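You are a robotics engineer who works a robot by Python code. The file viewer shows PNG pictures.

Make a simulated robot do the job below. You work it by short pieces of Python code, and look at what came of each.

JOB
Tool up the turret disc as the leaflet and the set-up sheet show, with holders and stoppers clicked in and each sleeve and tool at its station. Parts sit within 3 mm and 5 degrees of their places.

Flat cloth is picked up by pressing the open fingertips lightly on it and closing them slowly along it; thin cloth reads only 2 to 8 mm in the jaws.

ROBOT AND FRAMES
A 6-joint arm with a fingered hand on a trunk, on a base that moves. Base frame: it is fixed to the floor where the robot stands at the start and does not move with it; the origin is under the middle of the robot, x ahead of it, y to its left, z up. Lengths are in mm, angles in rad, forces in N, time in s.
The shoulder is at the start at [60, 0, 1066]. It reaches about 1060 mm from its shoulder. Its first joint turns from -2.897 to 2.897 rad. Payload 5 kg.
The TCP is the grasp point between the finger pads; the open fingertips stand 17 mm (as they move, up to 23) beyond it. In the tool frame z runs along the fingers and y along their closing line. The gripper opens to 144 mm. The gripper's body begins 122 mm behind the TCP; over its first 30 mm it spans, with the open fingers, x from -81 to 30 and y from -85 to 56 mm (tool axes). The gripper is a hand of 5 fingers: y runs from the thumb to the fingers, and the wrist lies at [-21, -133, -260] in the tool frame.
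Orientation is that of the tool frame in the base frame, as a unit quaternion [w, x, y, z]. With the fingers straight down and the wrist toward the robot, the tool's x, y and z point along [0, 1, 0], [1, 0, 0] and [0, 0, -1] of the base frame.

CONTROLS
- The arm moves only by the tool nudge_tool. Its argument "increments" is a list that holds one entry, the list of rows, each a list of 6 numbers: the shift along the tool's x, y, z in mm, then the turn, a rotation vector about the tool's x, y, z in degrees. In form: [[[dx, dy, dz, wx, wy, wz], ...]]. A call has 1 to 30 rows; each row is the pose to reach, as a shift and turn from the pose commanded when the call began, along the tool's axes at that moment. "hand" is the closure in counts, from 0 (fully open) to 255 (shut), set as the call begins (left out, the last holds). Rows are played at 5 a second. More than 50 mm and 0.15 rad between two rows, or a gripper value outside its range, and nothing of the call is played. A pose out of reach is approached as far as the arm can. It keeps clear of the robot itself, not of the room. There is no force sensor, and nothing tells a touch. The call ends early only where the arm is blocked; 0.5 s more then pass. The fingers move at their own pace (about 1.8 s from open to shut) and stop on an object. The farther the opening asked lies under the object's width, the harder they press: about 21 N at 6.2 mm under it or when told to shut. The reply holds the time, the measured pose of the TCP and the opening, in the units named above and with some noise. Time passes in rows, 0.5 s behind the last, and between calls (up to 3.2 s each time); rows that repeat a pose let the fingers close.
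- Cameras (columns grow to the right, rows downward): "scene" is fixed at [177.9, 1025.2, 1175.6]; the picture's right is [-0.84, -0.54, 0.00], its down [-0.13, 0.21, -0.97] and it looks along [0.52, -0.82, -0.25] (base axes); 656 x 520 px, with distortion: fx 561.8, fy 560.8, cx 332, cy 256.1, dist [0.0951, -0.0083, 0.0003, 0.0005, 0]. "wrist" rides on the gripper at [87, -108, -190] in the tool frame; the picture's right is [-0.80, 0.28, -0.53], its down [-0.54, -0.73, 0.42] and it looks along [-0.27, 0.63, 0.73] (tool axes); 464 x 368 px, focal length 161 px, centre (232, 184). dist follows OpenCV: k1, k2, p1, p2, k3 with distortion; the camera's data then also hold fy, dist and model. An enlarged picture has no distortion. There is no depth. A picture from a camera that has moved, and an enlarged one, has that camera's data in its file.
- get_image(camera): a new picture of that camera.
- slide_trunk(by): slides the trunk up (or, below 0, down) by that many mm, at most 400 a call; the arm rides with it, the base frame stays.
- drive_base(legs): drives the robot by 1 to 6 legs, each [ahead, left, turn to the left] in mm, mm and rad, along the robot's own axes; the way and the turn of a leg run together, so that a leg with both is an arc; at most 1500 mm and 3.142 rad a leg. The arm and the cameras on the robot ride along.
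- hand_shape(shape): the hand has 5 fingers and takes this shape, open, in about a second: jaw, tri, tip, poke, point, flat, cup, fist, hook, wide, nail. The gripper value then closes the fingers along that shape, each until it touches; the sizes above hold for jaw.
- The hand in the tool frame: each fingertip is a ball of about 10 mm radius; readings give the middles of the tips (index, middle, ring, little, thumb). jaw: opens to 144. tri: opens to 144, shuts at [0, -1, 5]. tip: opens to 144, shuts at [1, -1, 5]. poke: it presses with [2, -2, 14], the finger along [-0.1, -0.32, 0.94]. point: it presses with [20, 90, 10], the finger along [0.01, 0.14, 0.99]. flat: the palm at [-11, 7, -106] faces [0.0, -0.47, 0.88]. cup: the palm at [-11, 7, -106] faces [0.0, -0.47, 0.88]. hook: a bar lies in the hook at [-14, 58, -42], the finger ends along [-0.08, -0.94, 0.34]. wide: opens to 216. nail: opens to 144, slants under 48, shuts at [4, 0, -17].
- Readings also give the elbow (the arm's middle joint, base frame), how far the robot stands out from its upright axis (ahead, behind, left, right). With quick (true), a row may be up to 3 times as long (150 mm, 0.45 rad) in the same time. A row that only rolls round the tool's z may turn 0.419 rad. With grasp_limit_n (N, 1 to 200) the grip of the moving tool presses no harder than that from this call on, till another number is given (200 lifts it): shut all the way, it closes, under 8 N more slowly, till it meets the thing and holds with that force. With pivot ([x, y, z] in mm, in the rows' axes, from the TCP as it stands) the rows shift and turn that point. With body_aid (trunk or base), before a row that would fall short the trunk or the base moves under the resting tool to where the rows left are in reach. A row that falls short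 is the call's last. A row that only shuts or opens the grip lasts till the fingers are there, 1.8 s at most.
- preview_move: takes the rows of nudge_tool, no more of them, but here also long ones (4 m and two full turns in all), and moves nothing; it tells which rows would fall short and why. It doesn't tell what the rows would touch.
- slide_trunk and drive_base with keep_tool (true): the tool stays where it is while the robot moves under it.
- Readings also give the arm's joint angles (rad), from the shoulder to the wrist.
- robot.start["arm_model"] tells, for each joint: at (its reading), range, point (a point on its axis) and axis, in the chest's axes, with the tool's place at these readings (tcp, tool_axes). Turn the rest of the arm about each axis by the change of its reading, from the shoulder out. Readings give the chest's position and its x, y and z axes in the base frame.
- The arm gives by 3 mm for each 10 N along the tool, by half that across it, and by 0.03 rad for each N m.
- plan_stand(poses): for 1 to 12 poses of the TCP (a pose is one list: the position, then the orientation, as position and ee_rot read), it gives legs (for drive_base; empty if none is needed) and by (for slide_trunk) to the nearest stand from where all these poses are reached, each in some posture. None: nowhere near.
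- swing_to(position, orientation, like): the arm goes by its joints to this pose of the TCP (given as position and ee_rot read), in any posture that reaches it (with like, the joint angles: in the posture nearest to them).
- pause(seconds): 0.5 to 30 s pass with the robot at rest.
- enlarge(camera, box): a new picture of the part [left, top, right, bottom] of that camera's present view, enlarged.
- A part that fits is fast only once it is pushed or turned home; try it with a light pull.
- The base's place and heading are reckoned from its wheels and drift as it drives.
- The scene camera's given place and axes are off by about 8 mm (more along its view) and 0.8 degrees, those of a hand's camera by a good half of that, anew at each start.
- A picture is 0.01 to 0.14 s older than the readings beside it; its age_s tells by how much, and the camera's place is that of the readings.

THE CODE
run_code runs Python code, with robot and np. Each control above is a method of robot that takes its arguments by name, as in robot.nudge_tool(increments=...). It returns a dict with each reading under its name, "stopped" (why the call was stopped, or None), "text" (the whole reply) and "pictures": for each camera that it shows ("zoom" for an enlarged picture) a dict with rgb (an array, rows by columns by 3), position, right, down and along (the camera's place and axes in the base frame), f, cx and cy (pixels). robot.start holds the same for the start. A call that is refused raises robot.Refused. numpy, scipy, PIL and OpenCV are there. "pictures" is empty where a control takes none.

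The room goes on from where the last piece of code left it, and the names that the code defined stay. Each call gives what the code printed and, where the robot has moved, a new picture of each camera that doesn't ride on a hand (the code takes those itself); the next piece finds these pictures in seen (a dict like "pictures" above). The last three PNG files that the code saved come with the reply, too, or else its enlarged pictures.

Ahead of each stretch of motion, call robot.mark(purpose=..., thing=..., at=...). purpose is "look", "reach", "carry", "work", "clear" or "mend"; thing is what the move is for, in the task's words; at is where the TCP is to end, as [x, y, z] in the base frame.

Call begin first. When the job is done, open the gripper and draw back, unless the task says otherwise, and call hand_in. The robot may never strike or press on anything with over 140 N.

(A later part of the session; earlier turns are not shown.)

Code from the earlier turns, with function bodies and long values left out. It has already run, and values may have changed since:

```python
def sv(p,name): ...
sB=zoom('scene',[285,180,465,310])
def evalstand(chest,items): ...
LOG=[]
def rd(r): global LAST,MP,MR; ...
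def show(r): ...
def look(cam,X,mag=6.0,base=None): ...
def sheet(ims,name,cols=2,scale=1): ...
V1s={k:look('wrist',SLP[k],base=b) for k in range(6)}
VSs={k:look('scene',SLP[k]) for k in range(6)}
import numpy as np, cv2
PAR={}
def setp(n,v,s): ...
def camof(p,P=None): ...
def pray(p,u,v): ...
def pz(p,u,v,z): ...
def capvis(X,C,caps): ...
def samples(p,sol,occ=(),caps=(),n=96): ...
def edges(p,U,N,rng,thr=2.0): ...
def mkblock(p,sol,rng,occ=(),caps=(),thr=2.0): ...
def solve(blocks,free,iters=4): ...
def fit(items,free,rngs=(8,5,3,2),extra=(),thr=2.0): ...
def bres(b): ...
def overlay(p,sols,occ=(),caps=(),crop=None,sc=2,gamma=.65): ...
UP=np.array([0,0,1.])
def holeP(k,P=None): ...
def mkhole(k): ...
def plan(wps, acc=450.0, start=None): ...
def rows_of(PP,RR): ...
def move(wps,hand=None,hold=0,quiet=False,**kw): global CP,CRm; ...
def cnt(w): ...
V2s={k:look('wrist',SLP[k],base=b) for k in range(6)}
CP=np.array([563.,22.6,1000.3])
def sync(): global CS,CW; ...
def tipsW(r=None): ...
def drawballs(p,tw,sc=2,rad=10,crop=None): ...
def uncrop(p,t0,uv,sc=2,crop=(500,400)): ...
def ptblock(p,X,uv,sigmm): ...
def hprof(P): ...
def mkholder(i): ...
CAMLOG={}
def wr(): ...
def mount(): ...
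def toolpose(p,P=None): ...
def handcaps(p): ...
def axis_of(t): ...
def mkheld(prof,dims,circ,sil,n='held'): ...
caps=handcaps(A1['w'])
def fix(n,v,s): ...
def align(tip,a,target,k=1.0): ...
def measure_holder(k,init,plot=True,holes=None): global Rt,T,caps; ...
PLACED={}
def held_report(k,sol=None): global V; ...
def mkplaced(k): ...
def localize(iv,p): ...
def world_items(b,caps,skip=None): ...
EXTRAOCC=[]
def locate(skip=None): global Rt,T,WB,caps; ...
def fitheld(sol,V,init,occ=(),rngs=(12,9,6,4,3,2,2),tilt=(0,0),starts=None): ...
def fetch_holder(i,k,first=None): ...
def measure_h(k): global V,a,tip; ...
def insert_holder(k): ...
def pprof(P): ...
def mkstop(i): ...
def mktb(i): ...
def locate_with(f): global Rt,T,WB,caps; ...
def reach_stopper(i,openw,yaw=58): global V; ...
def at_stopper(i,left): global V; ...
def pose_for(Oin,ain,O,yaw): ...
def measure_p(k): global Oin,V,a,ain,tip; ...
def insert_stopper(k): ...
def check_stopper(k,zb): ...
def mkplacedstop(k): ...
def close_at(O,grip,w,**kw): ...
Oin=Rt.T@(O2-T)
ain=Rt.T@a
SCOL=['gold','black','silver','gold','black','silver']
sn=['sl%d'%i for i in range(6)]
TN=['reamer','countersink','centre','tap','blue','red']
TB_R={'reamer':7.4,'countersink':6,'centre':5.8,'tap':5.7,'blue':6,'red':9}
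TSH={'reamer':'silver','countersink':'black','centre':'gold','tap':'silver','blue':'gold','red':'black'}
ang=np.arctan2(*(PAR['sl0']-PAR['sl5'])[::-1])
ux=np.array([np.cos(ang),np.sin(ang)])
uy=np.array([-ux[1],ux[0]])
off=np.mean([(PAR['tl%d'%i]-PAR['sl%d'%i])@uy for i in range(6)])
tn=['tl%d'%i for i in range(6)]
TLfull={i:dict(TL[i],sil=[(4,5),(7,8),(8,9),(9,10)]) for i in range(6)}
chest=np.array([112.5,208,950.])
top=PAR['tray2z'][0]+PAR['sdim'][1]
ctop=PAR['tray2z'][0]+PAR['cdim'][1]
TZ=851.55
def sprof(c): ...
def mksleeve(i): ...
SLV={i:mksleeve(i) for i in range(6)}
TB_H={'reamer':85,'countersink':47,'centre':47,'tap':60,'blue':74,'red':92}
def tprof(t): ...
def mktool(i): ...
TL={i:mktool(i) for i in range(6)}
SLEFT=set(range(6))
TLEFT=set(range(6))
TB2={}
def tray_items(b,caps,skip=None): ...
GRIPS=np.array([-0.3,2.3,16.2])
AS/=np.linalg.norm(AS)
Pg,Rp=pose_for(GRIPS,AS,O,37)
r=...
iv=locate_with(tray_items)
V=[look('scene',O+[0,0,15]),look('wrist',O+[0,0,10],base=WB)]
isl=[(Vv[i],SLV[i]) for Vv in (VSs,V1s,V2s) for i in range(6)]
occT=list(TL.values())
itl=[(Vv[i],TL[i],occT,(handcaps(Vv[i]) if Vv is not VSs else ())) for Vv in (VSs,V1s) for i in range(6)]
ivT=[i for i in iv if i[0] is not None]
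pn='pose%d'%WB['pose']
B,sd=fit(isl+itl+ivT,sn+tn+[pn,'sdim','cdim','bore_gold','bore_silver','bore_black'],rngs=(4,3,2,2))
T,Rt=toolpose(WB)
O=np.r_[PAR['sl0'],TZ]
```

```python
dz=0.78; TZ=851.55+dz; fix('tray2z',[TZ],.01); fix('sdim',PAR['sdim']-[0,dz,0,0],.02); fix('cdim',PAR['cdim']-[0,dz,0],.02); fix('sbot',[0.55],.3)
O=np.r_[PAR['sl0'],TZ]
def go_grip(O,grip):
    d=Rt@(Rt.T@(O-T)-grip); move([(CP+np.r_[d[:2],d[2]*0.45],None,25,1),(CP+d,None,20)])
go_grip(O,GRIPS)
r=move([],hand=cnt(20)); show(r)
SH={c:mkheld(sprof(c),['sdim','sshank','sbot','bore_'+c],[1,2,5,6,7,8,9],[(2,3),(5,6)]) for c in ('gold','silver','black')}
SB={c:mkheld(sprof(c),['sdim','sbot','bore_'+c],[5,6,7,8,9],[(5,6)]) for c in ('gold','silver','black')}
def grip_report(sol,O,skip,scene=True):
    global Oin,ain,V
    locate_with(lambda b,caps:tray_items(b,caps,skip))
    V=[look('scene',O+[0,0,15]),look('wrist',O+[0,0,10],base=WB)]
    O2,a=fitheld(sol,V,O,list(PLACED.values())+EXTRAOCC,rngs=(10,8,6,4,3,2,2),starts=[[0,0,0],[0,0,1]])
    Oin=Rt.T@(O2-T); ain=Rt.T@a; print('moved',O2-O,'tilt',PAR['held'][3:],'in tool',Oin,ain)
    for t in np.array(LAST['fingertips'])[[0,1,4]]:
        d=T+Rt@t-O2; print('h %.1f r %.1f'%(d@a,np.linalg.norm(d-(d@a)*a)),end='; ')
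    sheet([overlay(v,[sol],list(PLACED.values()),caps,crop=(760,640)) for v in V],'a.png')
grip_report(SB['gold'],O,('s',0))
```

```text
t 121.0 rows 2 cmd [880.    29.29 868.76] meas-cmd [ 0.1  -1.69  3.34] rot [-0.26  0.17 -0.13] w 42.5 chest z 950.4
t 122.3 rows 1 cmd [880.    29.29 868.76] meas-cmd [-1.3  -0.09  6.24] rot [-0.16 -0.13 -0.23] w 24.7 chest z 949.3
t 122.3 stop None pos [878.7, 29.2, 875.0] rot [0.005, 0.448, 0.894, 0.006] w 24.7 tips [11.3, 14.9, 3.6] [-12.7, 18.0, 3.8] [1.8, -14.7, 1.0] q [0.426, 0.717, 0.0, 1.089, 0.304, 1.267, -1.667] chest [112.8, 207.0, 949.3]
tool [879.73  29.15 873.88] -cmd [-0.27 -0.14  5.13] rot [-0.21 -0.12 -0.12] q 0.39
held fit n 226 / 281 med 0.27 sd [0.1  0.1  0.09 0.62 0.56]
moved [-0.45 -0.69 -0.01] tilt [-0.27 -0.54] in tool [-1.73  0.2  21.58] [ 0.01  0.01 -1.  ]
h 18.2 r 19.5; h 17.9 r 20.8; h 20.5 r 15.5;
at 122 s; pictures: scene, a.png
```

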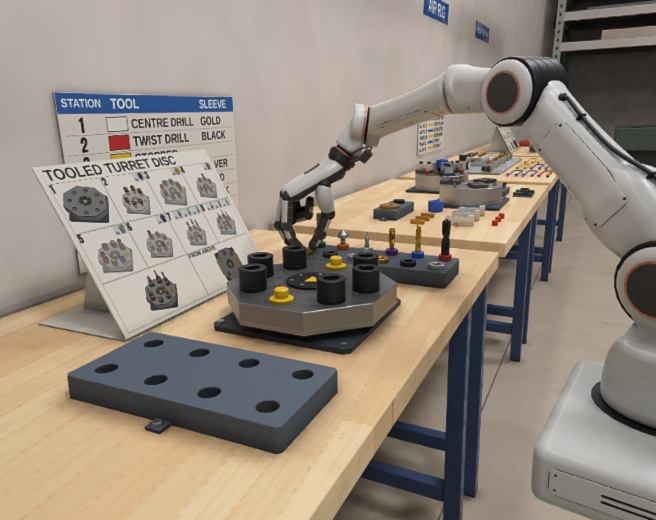

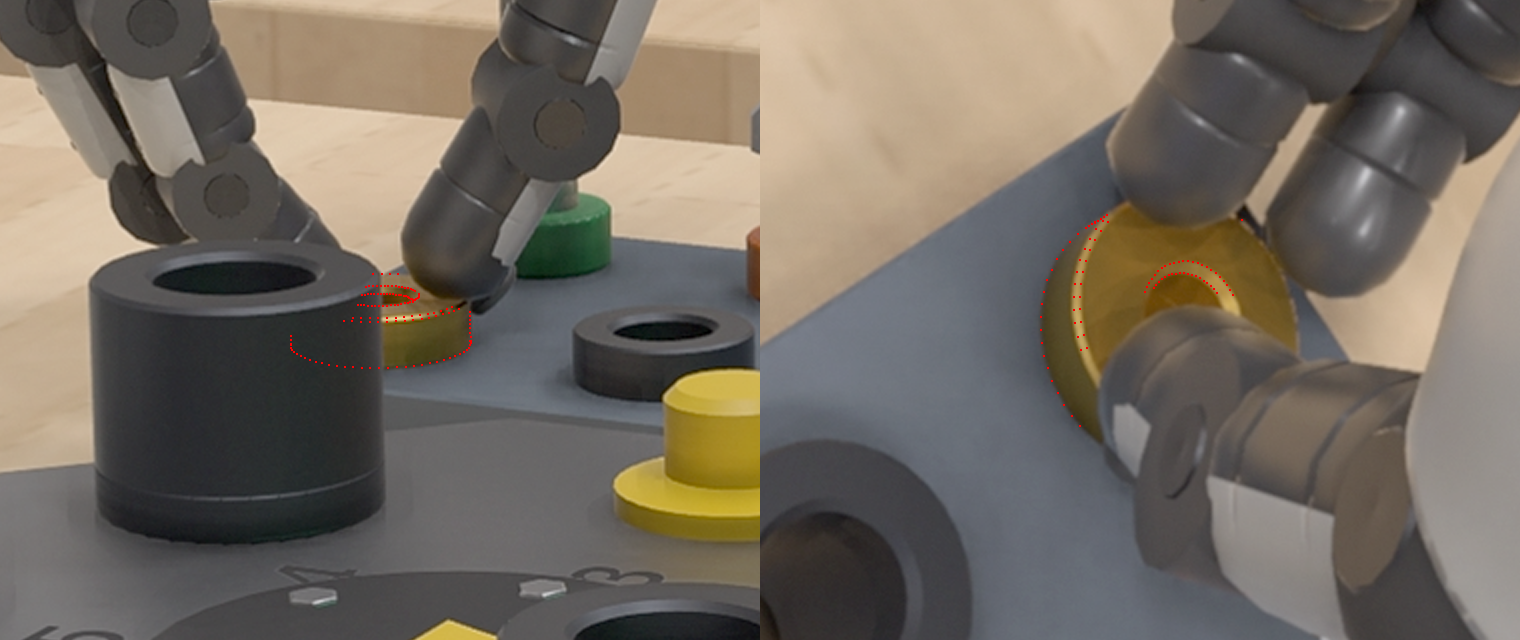

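```python
print(LOG[-2]['fingertips'],LOG[-3]['fingertips'])
robot.mark(purpose='mend',thing='gold sleeve',at=[float(x) for x in CP])
r=move([],hand=cnt(42)); print(r['fingertips'])
locate_with(lambda b,caps:tray_items(b,caps,('s',0))); print('sleeve in tool',Rt.T@(O-T))
for t in np.array(LAST['fingertips']):
    d=T+Rt@t-O; print('h %.1f r %.1f'%(d[2],np.linalg.norm(d[:2])),end='; ')
V=[look('scene',O+[0,0,15]),look('wrist',O+[0,0,10],base=WB),look('scene',O+[0,-30,70]),look('wrist',O+[0,-60,70],base=WB,mag=4)]
g=lambda v,s:cv2.resize((255*(v/255.)**.65).astype(np.uint8),None,fx=s,fy=s,interpolation=cv2.INTER_CUBIC)
sheet([g(V[0]['rgb'][150:360,220:500],4)],'a.png',cols=1); sheet([g(V[2]['rgb'],1.3),g(V[1]['rgb'],1.8)],'b.png')
```

```text
[[13.2, 30.1, 6.3], [-12.2, 31.2, 4.9], [-35.1, -10.9, -79.3], [-52.1, -12.3, -85.6], [-1.0, -31.8, 4.0]] [[13.2, 30.1, 6.3], [-12.2, 31.2, 4.9], [-35.1, -10.9, -79.3], [-52.1, -12.3, -85.6], [-0.7, -32.2, 4.6]]
t 123.6 rows 1 cmd [880.    29.29 868.76] meas-cmd [ 0.1  -0.39  2.34] rot [-0.26  0.17 -0.08] w 43.2 chest z 949.1
[[12.7, 31.1, 6.3], [-12.5, 30.2, 5.2], [-35.8, -9.8, -78.6], [-51.5, -11.3, -87.6], [0.2, -34.7, 5.0]]
tool [879.51  29.39 870.3 ] -cmd [-0.48  0.1   1.55] rot [-0.22  0.23 -0.11] q 0.39
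sleeve in tool [-1.85  1.13 17.99]
h 12.0 r 33.2; h 13.1 r 30.8; h 96.5 r 35.9; h 105.5 r 51.4; h 12.6 r 36.0;
at 124 s; pictures: scene, a.png, b.png
```

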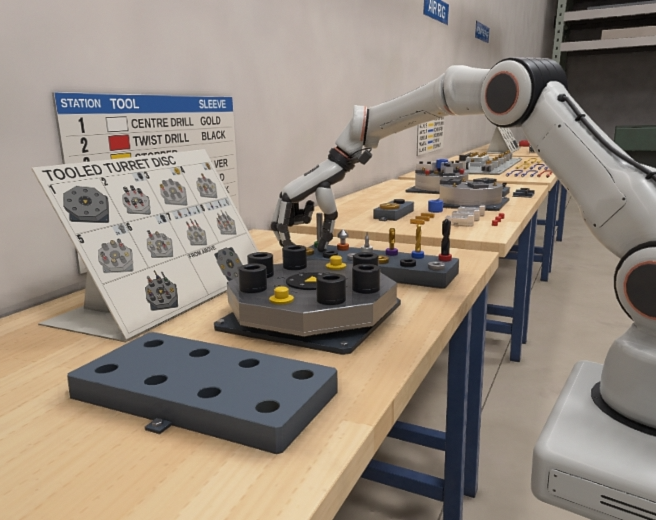

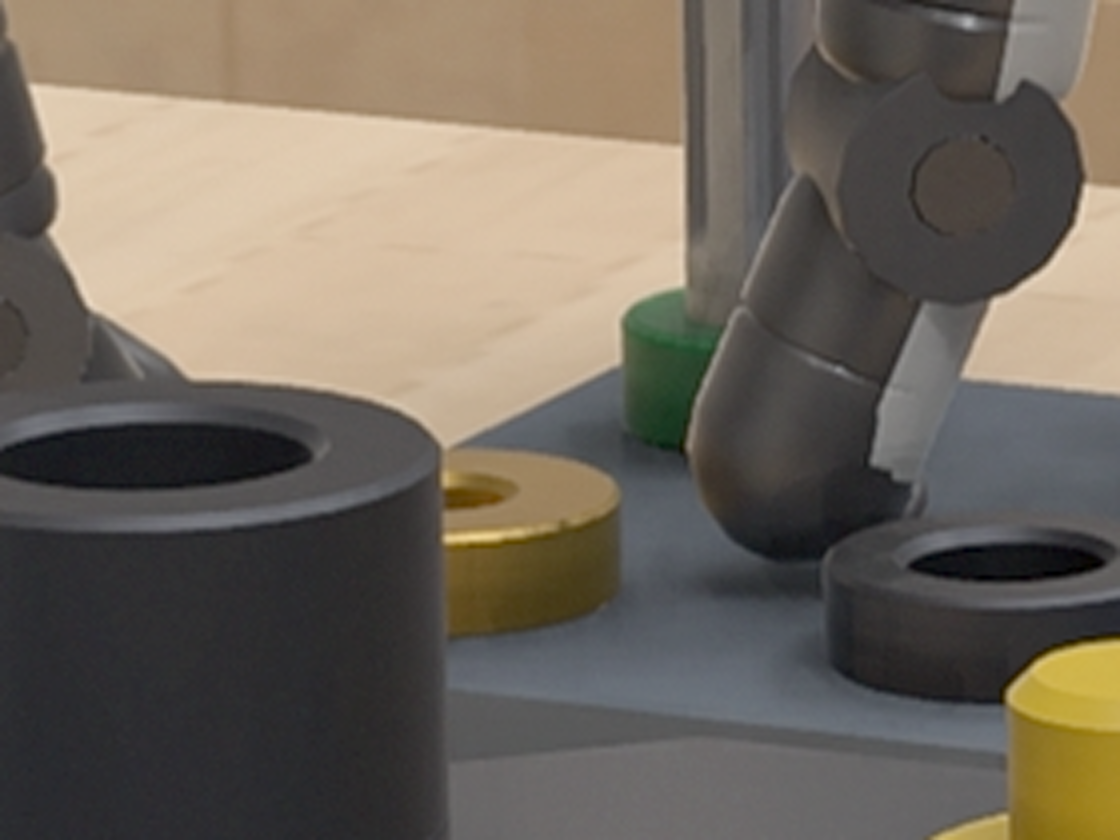

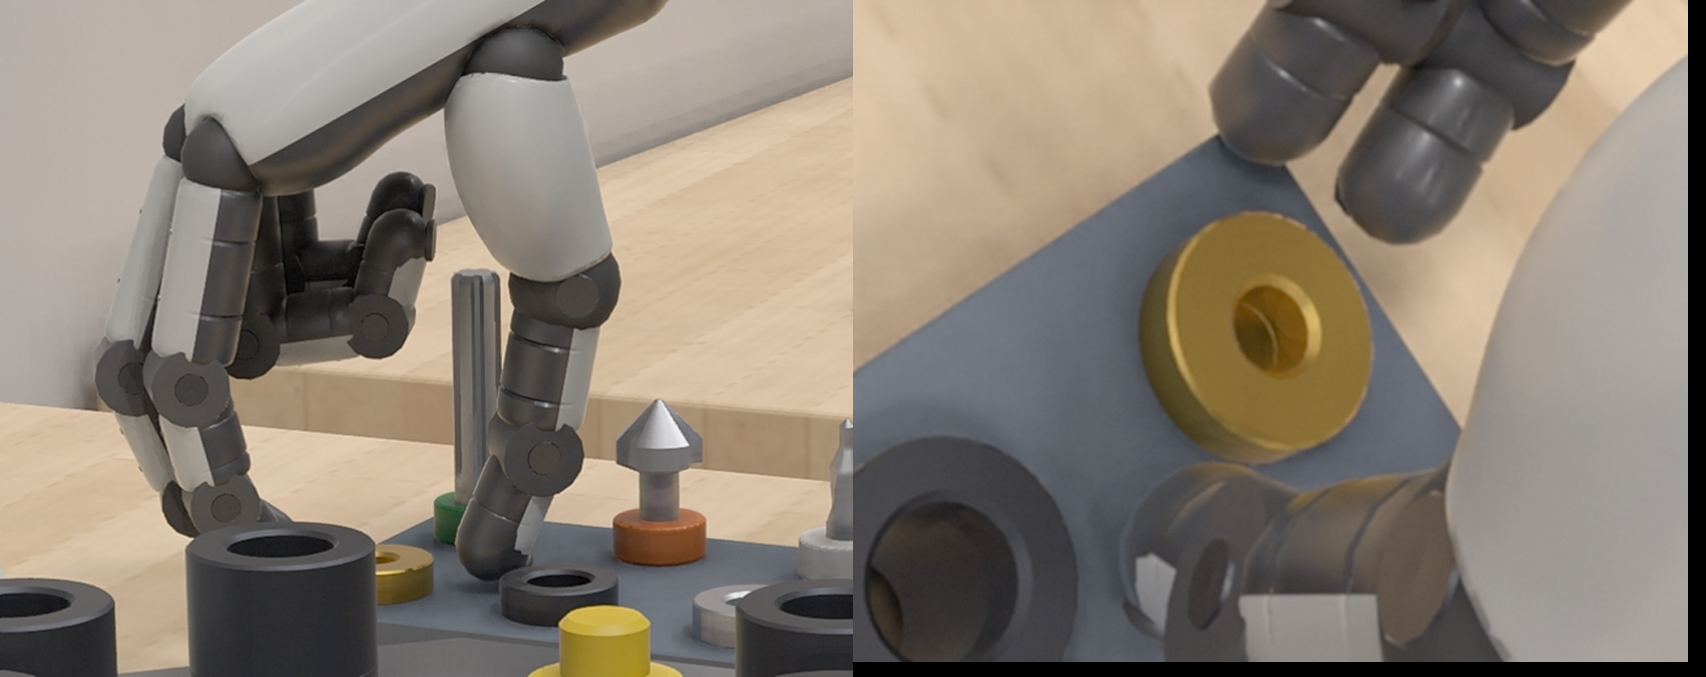

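```python
d=Rt@(Rt.T@(O-T)-GRIPS); print(d)
move([(CP+np.r_[d[:2]*0.9,0.3],None,15)])
r=move([],hand=255,grasp_limit_n=6); show(r)
grip_report(SB['gold'],O,('s',0))
```

```text
[ 0.01 -1.93 -1.8 ]
t 124.3 rows 1 cmd [880.01  27.55 869.06] meas-cmd [-0.81  0.55  1.44] rot [-0.21  0.28 -0.08] w 43.2 chest z 949.1
t 125.8 rows 1 cmd [880.01  27.55 869.06] meas-cmd [-0.71  0.55  1.04] rot [-0.16  0.12 -0.08] w 27.0 chest z 949.1
t 125.8 stop None pos [879.3, 28.1, 870.1] rot [0.003, 0.447, 0.895, 0.005] w 27.0 tips [13.2, 22.7, 6.0] [-11.6, 22.3, 5.2] [0.1, -24.8, 4.4] q [0.428, 0.721, 0.0, 1.089, 0.302, 1.269, -1.67] chest [113.2, 207.0, 949.1]
tool [879.36  27.62 870.11] -cmd [-0.65  0.08  1.05] rot [-0.19  0.15 -0.08] q 0.39
held fit n 424 / 537 med 0.30 sd [0.07 0.07 0.06 0.36 0.3 ]
moved [-0.58 -0.74  0.03] tilt [-0.07 -0.46] in tool [-0.77  1.38 17.76] [ 0.    0.01 -1.  ]
h 11.9 r 25.4; h 12.6 r 23.5; h 13.2 r 26.3;
at 126 s; pictures: scene, a.png
```

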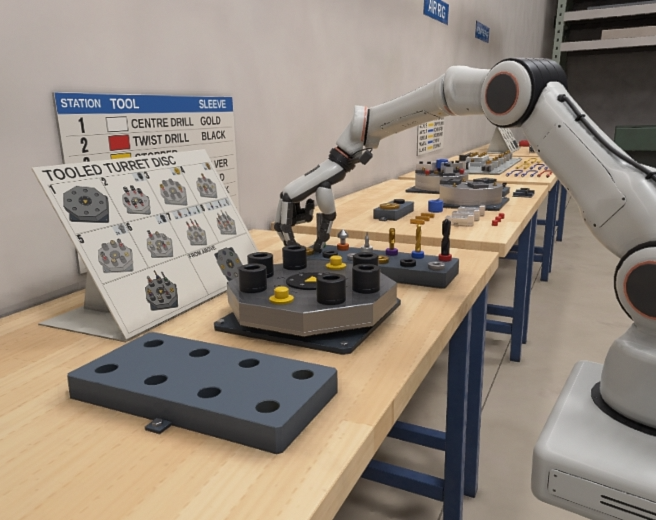

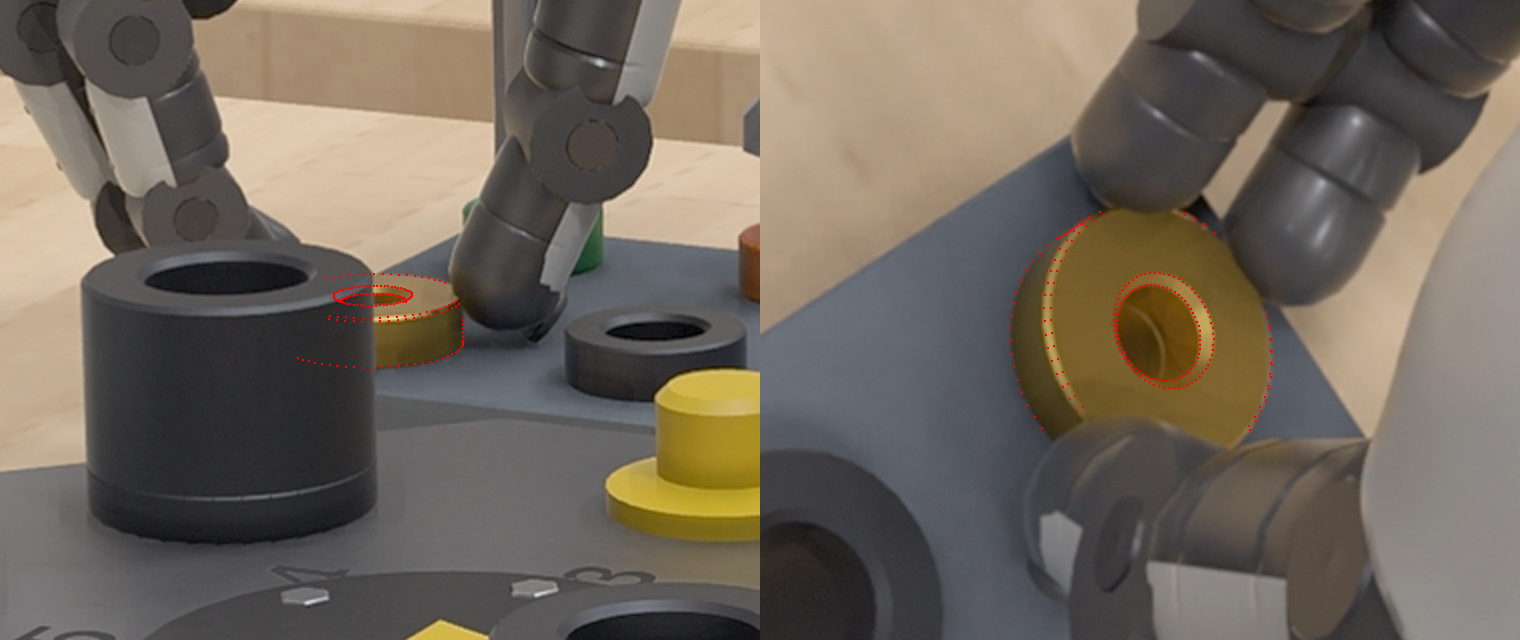

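```python
def holderTop(k): return PAR['s%d'%k][:3]+[0,0,PAR['hdim'][1]]
robot.mark(purpose='carry',thing='gold sleeve to station 5',at=[float(x) for x in holderTop(5)+[0,0,18]])
r=move([(CP+[0,0,16],None,30)]); show(r)
grip_report(SB['gold'],O+[0,0,14.5],('s',0))
```

```text
t 127.1 rows 4 cmd [880.01  27.55 885.06] meas-cmd [-0.11  0.05  0.84] rot [-0.16  0.12 -0.08] w 13.0 chest z 950.8
t 127.1 stop None pos [879.9, 27.6, 885.9] rot [0.003, 0.447, 0.895, 0.005] w 13.0 tips [11.4, 14.5, 5.7] [-11.5, 15.9, 5.5] [0.1, -18.0, 4.3] q [0.428, 0.712, 0.0, 1.068, 0.284, 1.299, -1.66] chest [113.2, 207.0, 950.8]
tool [879.17  27.37 884.72] -cmd [-0.84 -0.17 -0.33] rot [-0.15  0.1  -0.08] q 0.36
held fit n 75 / 153 med 0.73 sd [0.21 0.15 0.25 0.92 0.73]
moved [ 0.08 -0.33  1.37] tilt [-6.51 -1.68] in tool [-0.75  2.45 16.56] [ 0.11  0.06 -0.99]
h 12.8 r 15.7; h 10.6 r 17.5; h 11.1 r 21.1;
at 127 s; pictures: scene, a.png
```

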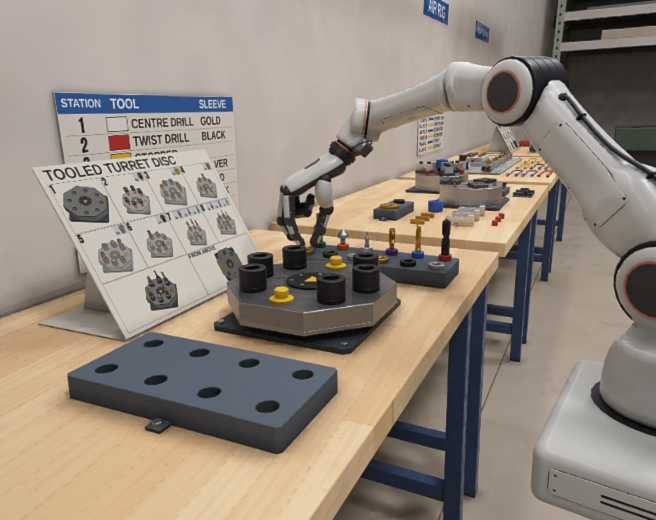

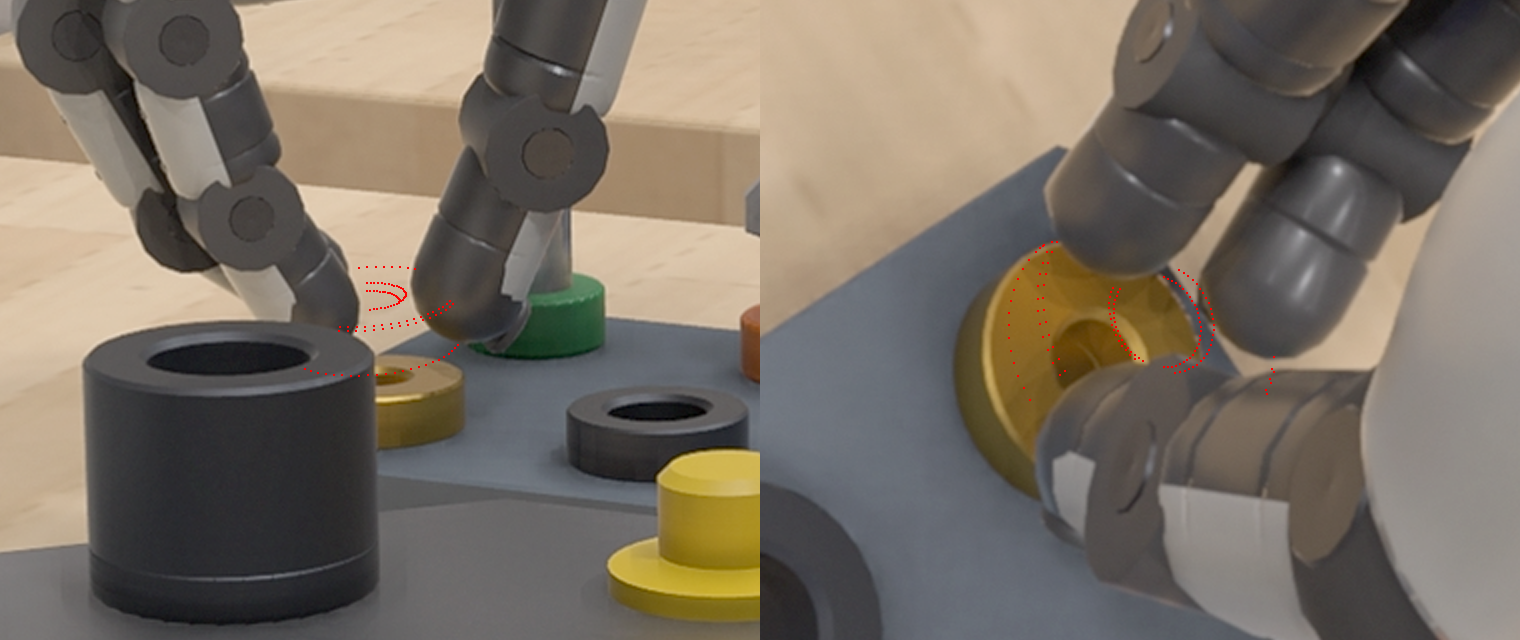

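```python
pl=look('wrist',[940,100,830],base=WB,mag=3); pl2=look('scene',[940,110,850],mag=4)
sheet([pl,pl2],'a.png')
print(pz(CAMLOG[55],222,179,821.6))
```

```text
[945.2  100.64 821.6 ]
at 127 s; pictures: a.png
```

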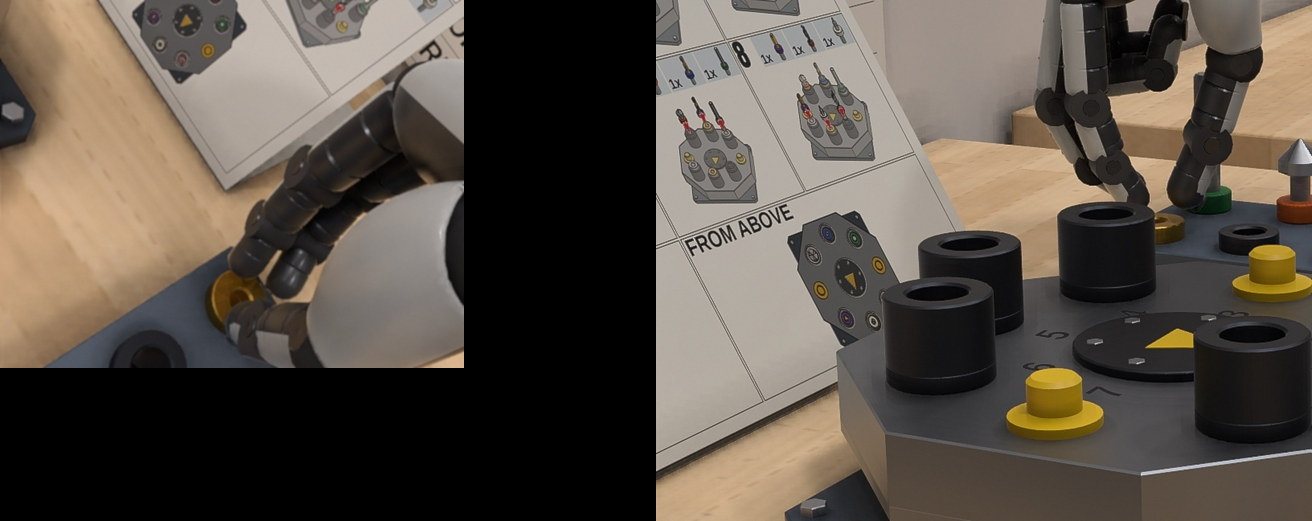

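```python
robot.mark(purpose='mend',thing='gold sleeve',at=[float(x) for x in CP])
r=rd(robot.hand_shape(shape='nail')); print(r['fingertips'],r['gripper_width'],r['position'])
r=move([],hand=cnt(45),grasp_limit_n=8); print(r['fingertips'])
locate_with(lambda b,caps:tray_items(b,caps,('s',0)))
V=[look('scene',T+[0,0,20]),look('wrist',T+[0,0,0],base=WB)]
tw=np.array(LAST['fingertips'])@Rt.T+T
sheet([drawballs(V[0],tw[[0,4]],sc=2)[200:1000,200:1100],drawballs(V[1],tw[[0,4]],sc=2)],'a.png')
```

```text
[[2.1, 79.0, 5.4], [-11.4, -6.1, -65.0], [-35.3, -9.7, -78.9], [-50.9, -11.7, -88.7], [1.0, -79.8, 3.7]] 132.6 [880.0, 27.6, 885.9]
t 130.4 rows 1 cmd [880.01  27.55 885.06] meas-cmd [-0.01  0.05  0.74] rot [-0.21  0.02  0.02] w 47.2 chest z 950.9
[[2.1, 32.2, -17.6], [-12.7, -4.5, -66.4], [-34.9, -10.4, -78.1], [-51.9, -12.8, -88.3], [1.3, -34.7, -15.4]]
tool [879.27  27.39 884.54] -cmd [-0.74 -0.16 -0.51] rot [-0.13  0.11 -0.07] q 0.35
at 130 s; pictures: scene, a.png
```

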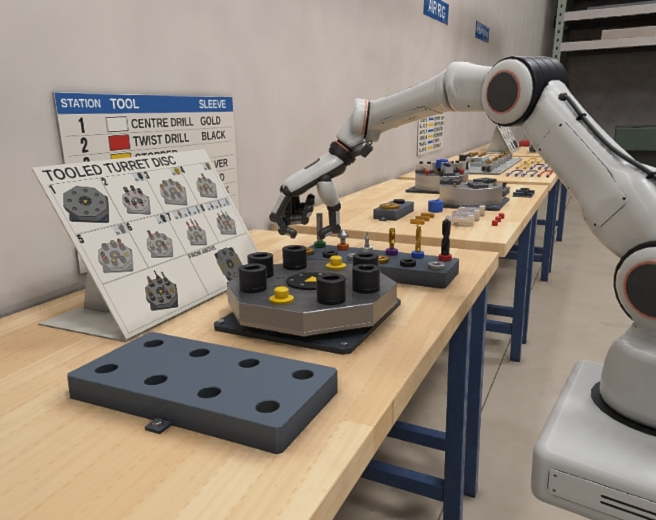

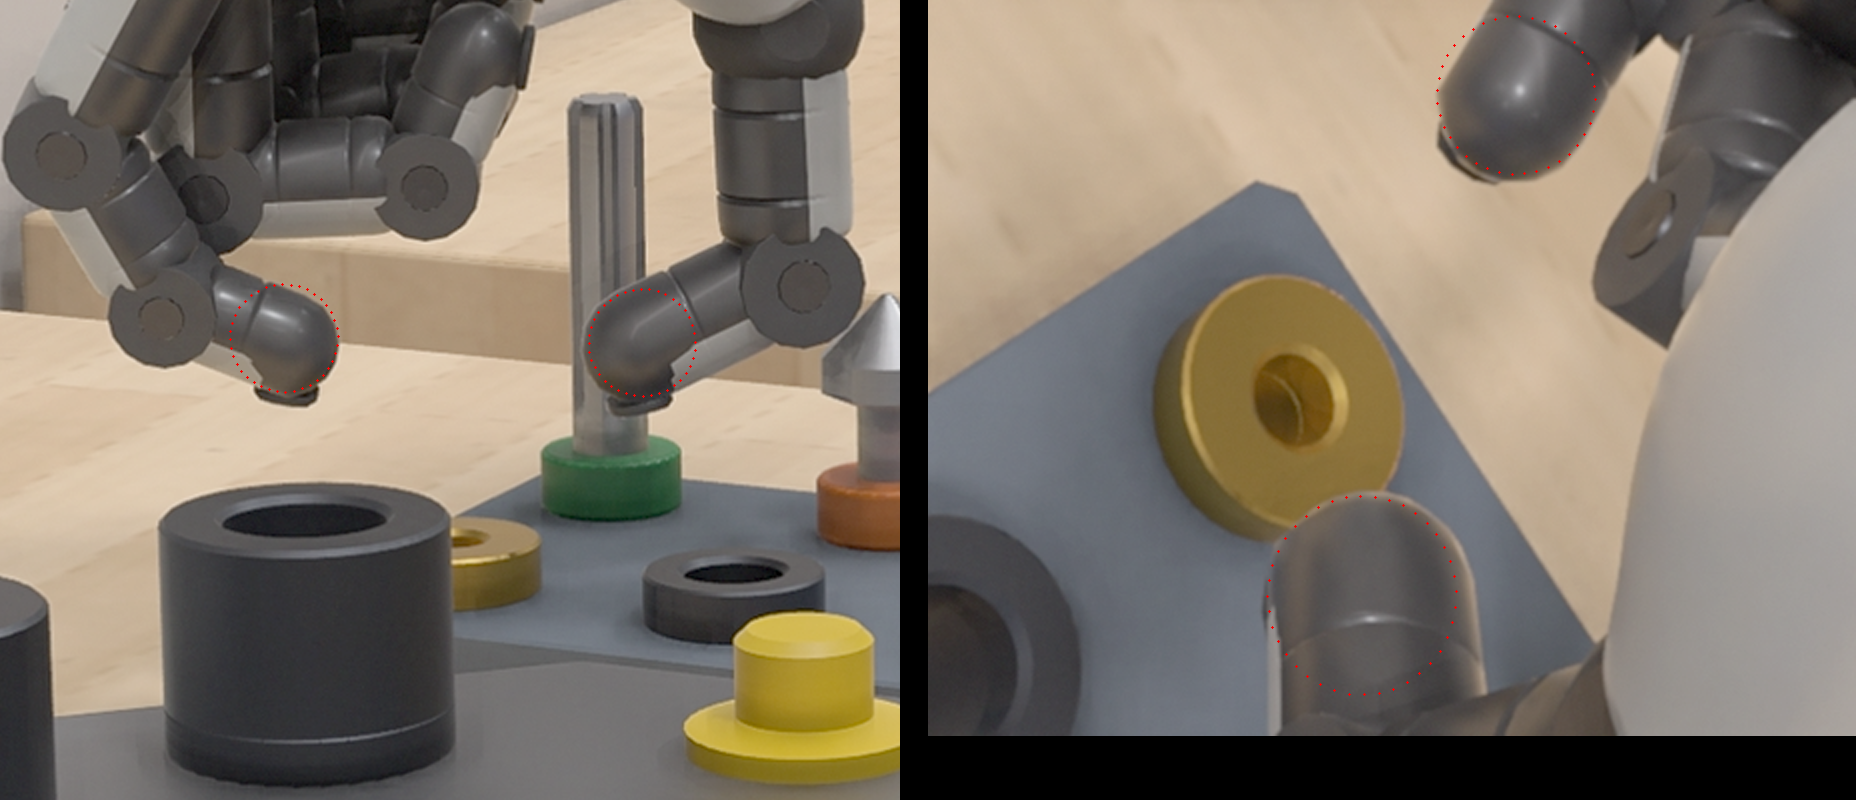

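```python
def handcaps(p):
    T,Rt=toolpose(p); L=LOG[p['pose']]; tp=np.array(L['fingertips']); caps=[]; Wf=lambda x:T+Rt@np.array(x,float)
    if L['shape']=='nail' and tp[0][2]<-8:
        t=tp[0]; a=t+[0,25,-6]; bq=np.array([t[0]+2,t[1]+42,-55]); caps+=[(Wf(t),Wf(a),11.5),(Wf(a),Wf(bq),12),(Wf(bq),Wf([8,45,-95]),13)]
        t=tp[4]; a=t+[0,-29,-12]; caps+=[(Wf(t),Wf(a),12.5),(Wf(a),Wf([2,a[1]+5,-68]),14),(Wf([2,a[1]+8,-78]),Wf([2,-44,-105]),20)]
        caps+=[(Wf([-12,45,-49]),Wf([-12,10,-49]),12),(Wf([-12,10,-49]),Wf(tp[1]),12),(Wf([-12,45,-49]),Wf([-12,42,-95]),12)]
        return caps
    for k in (0,1):
        t=tp[k]
        if t[2]<-40: continue
        a=t+[0,13,-19]; bq=np.array([t[0],max(t[1]+14,50),-50]); caps+=[(Wf(t),Wf(a),11.5),(Wf(a),Wf(bq),13),(Wf(bq),Wf([t[0],45,-95]),13)]
    t=tp[4]; a=t+[1,-11,-22]; caps+=[(Wf(t),Wf(a),12),(Wf(a),Wf([4,-50,-58]),14),(Wf([2,-48,-70]),Wf([2,-42,-100]),19)]
    return caps
V=[look('scene',O+[0,0,15]),look('wrist',O+[0,0,10],base=WB)]; caps=handcaps(WB)
O2,a=fitheld(SB['gold'],V,O,list(PLACED.values()),rngs=(8,6,4,3,2,2),starts=[[0,0,0]]); print(O2-O,PAR['held'][3:])
O=np.r_[O2[:2],TZ]
GRIPN=np.array([2.0,-0.6,-4.9]); AN=np.array([0,-0.042,-1.]); AN/=np.linalg.norm(AN)
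BIAS=T-CP
Pg,Rp=pose_for(GRIPN,AN,O,37); print(Pg)
robot.mark(purpose='reach',thing='gold sleeve',at=[float(x) for x in Pg])
r=move([(Pg+[0,0,22],Rp,60,8),(Pg+[0,0,4],None,60),(Pg-[0,0,0.6],None,20)]); print(r['fingertips'])
def tip_report(O):
    for t in np.array(LAST['fingertips'])[[0,4]]:
        d=T+Rt@t-O; print('h %.1f r %.1f'%(d[2],np.linalg.norm(d[:2])),end='; ')
    print('O in tool',Rt.T@(O-T))
locate_with(lambda b,caps:tray_items(b,caps,('s',0))); tip_report(O)
V=[look('scene',O+[0,0,15]),look('wrist',O+[0,0,10],base=WB)]
sheet([g(V[0]['rgb'][100:360,180:540],2.6),g(V[1]['rgb'],1.8)],'a.png')
```

```text
held fit n 491 / 644 med 0.33 sd [0.06 0.06 0.06 0.31 0.25]
[-0.82 -0.57  0.08] [ 0.18 -0.59]
[883.12  26.91 847.92]
t 131.7 rows 5 cmd [883.12  26.91 847.32] meas-cmd [-1.42  0.89  2.48] rot [ 0.16  0.12 -0.24] w 43.3 chest z 950.9
[[2.6, 33.1, -16.4], [-12.7, -4.5, -66.4], [-34.9, -10.4, -78.1], [-52.1, -11.6, -87.2], [1.9, -33.3, -16.9]]
tool [881.47  27.48 848.6 ] -cmd [-1.64  0.57  1.28] rot [ 0.15  0.15 -0.18] q 0.41
h 11.3 r 33.9; h 14.6 r 32.5; O in tool [ 0.89 -0.27 -3.72]
at 132 s; pictures: scene, a.png
```

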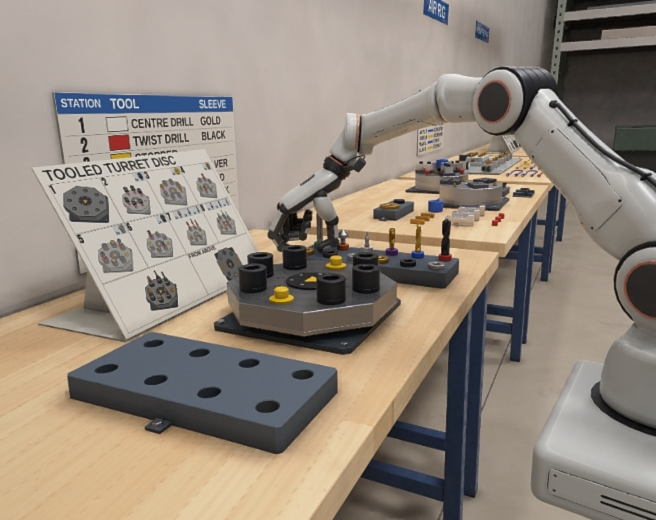

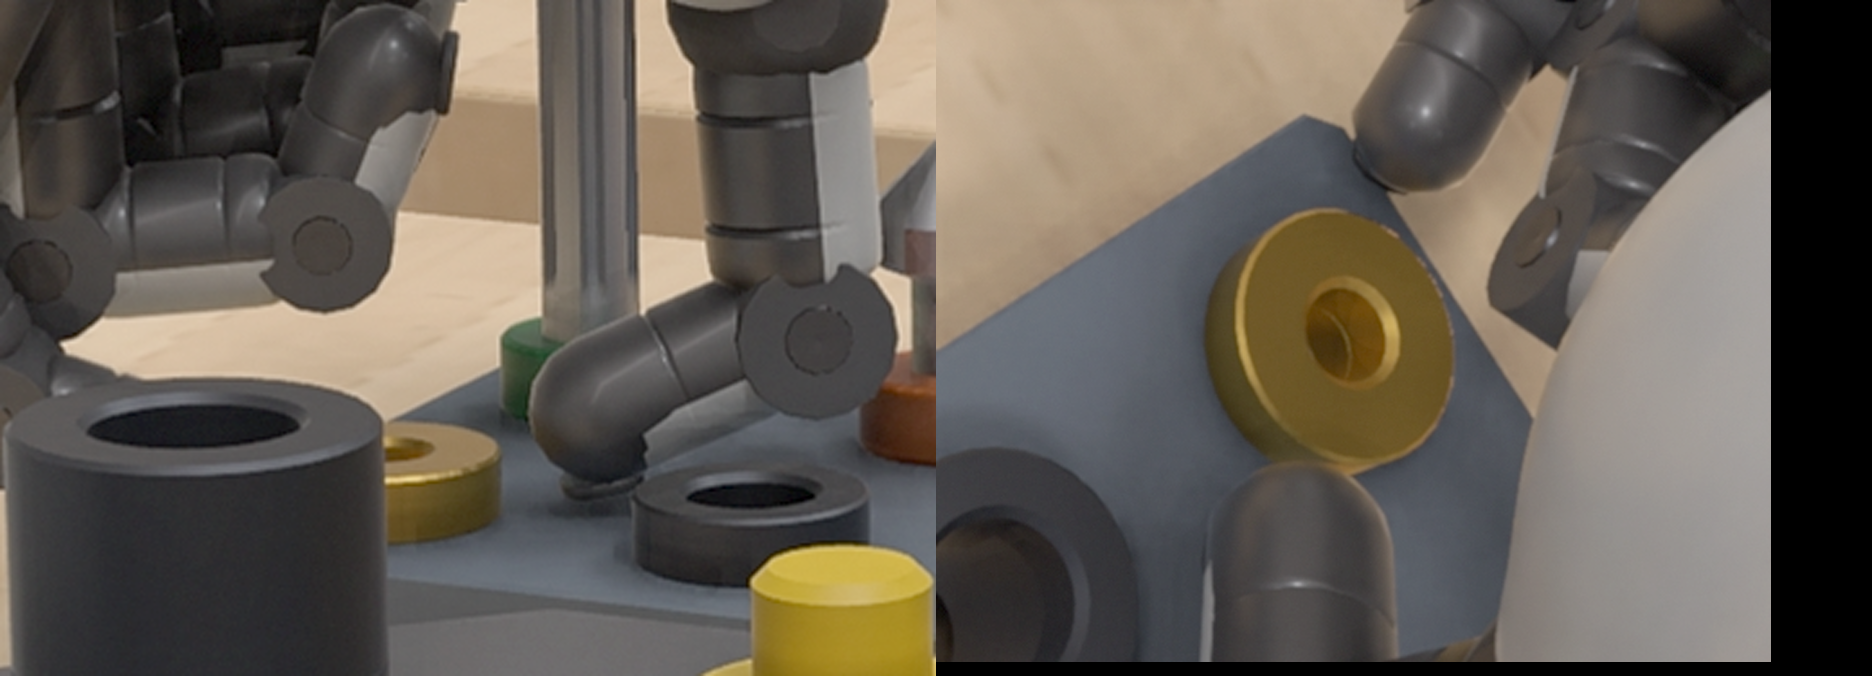

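```python
tw=np.array(LAST['fingertips'])@Rt.T+T
p=V[0]; C,_=camof(p)
def on_vert_plane(p,u,v,X0):
    o,d=pray(p,u,v); n=np.r_[d[:2],0]; return o+d*((X0-o)@n)/(d@n)
for nm,(u,v) in {'ball':(604,408),'nail tip':(563,489),'nail low':(590,500),'shadow':(585,515)}.items():
    X=on_vert_plane(p,(u+.5)/2.6-.5+180,(v+.5)/2.6-.5+100,tw[4]); print(nm,X-O)
print(tw[4]-O)
im=drawballs(p,tw[[0,4]],sc=4)[700:1300,1200:2000]; im2=drawballs(V[1],tw[[0,4]],sc=2)
sheet([im,im2],'a.png')
```

```text
ball [-26.31 -18.52  15.45]
nail tip [-21.19 -15.08   3.4 ]
nail low [-24.42 -17.26   1.67]
shadow [-23.78 -16.84  -0.58]
[-26.54 -18.68  14.57]
at 132 s; pictures: a.png
```

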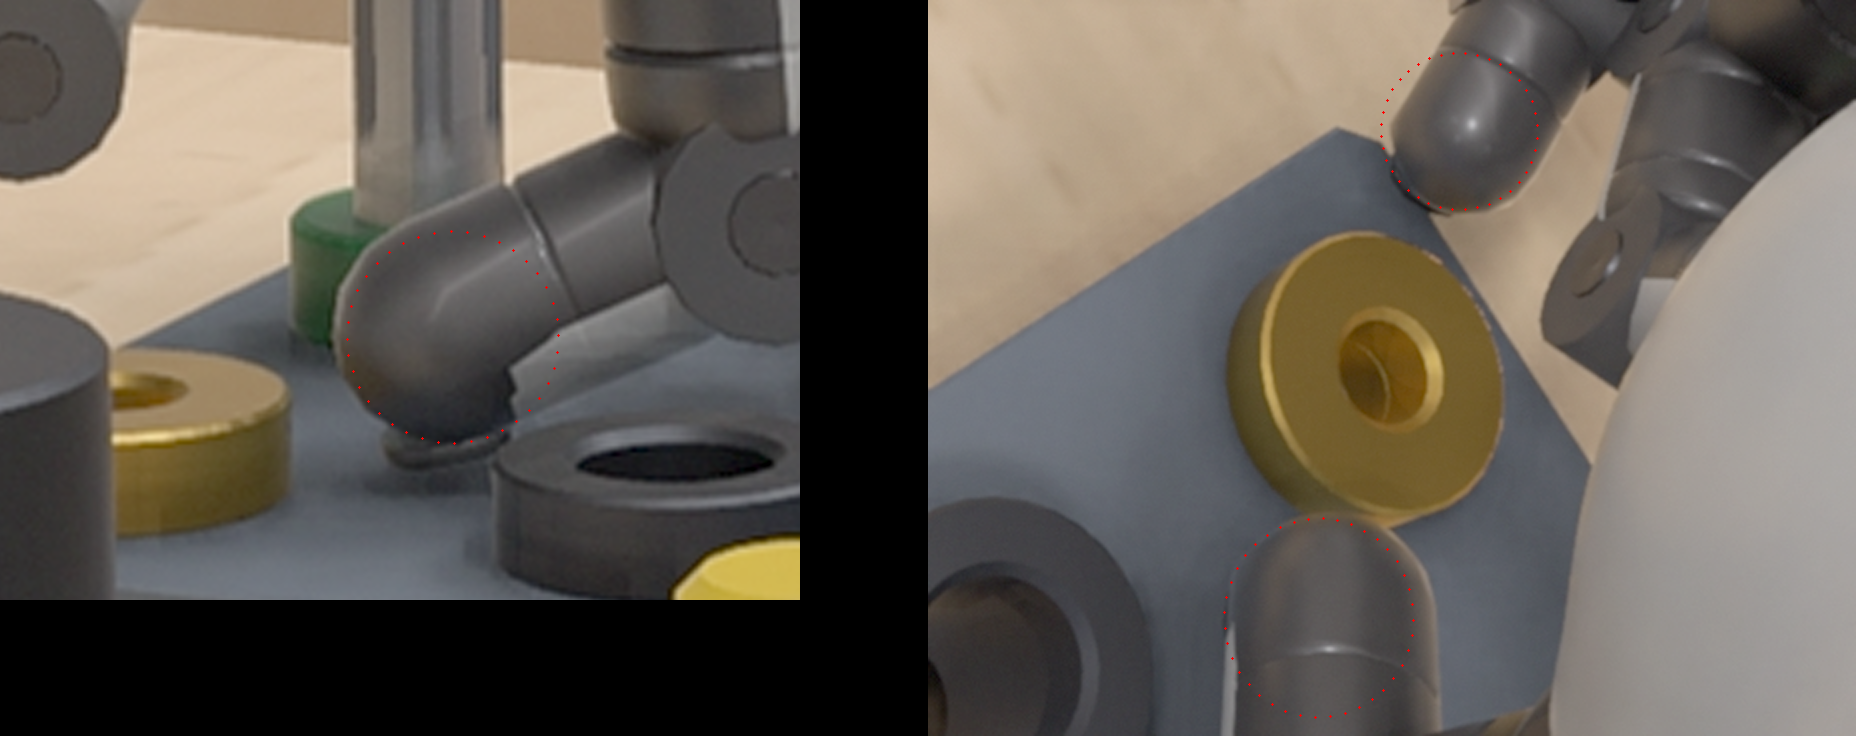

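```python
GRIPN=np.array([1.8,-0.3,-5.0]); AN=np.array([0,0.002,-1.]); AN/=np.linalg.norm(AN)
BIAS=np.r_[(T-CP)[:2],-0.5]
Pg,Rp=pose_for(GRIPN,AN,O,37); print(Pg-CP)
r=move([(Pg-[0,0,1.0],Rp,30)])
r=move([],hand=255,grasp_limit_n=10); show(r)
grip_report(SB['gold'],O,('s',0))
```

```text
[ 0.71 -0.62  0.51]
t 132.6 rows 3 cmd [883.83  26.3  846.83] meas-cmd [-1.13  0.8   0.27] rot [-0.02  0.19 -0.23] w 43.5 chest z 950.9
t 134.1 rows 1 cmd [883.83  26.3  846.83] meas-cmd [-0.93  0.3  -0.03] rot [ 0.03  0.3  -0.23] w 28.7 chest z 950.9
t 134.1 stop None pos [882.9, 26.6, 846.8] rot [-0.002, 0.448, 0.894, 0.0] w 28.7 tips [4.1, 22.5, -15.6] [-11.7, -6.1, -76.9] [2.7, -27.2, -18.0] q [0.422, 0.754, 0.0, 1.089, 0.307, 1.241, -1.669] chest [113.2, 207.1, 950.9]
tool [882.67  26.23 846.73] -cmd [-1.16 -0.07 -0.1 ] rot [-0.02  0.23 -0.17] q 0.43
held fit n 446 / 588 med 0.39 sd [0.07 0.06 0.06 0.33 0.26]
moved [0.06 0.04 0.01] tilt [-0.11 -0.44] in tool [ 2.6  -0.26 -5.6 ] [ 0.01 -0.01 -1.  ]
h 9.9 r 22.9; h 71.2 r 15.8; h 12.6 r 26.9;
at 134 s; pictures: scene, a.png
```

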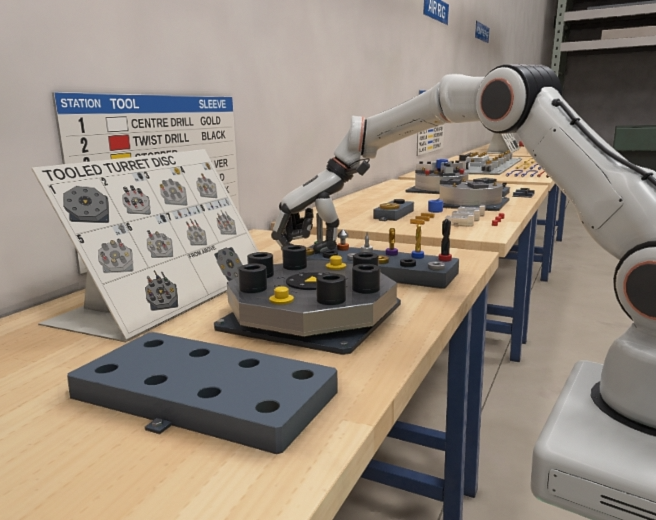

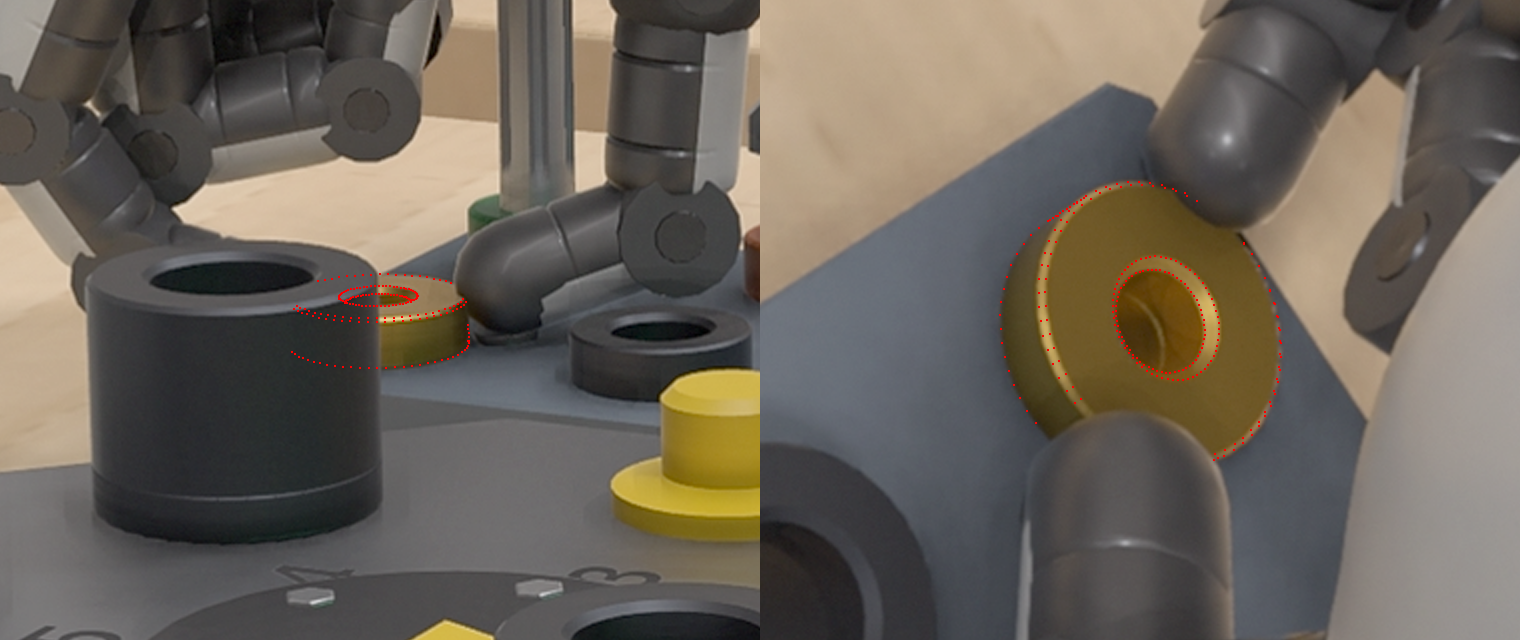

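```python
robot.mark(purpose='carry',thing='gold sleeve to station 5',at=[float(x) for x in holderTop(5)-[0,0,5]])
r=move([(CP+[0,0,16],None,35)]); show(r)
grip_report(SB['gold'],O+[0,0,14.5],('s',0))
```

```text
t 135.2 rows 3 cmd [883.83  26.3  862.83] meas-cmd [ 0.47 -0.9  -0.53] rot [ 0.03  0.3  -0.23] w 24.4 chest z 950.8
t 135.2 stop None pos [884.3, 25.4, 862.3] rot [-0.002, 0.448, 0.894, 0.0] w 24.4 tips [2.9, 21.5, -15.7] [-11.6, -2.5, -83.8] [3.1, -25.6, -16.6] q [0.422, 0.745, 0.0, 1.063, 0.286, 1.272, -1.656] chest [113.3, 207.0, 950.8]
tool [883.03  26.49 862.21] -cmd [-0.8   0.19 -0.62] rot [-0.05  0.23 -0.15] q 0.40
held fit n 189 / 348 med 0.62 sd [0.13 0.09 0.07 0.31 0.33]
moved [-0.9   2.27 -2.17] tilt [10.13  8.76] in tool [ 4.96 -0.13 -2.44] [-0.23  0.01 -0.97]
h 13.7 r 21.5; h 82.9 r 4.4; h 13.8 r 25.7;
at 135 s; pictures: scene, a.png
```

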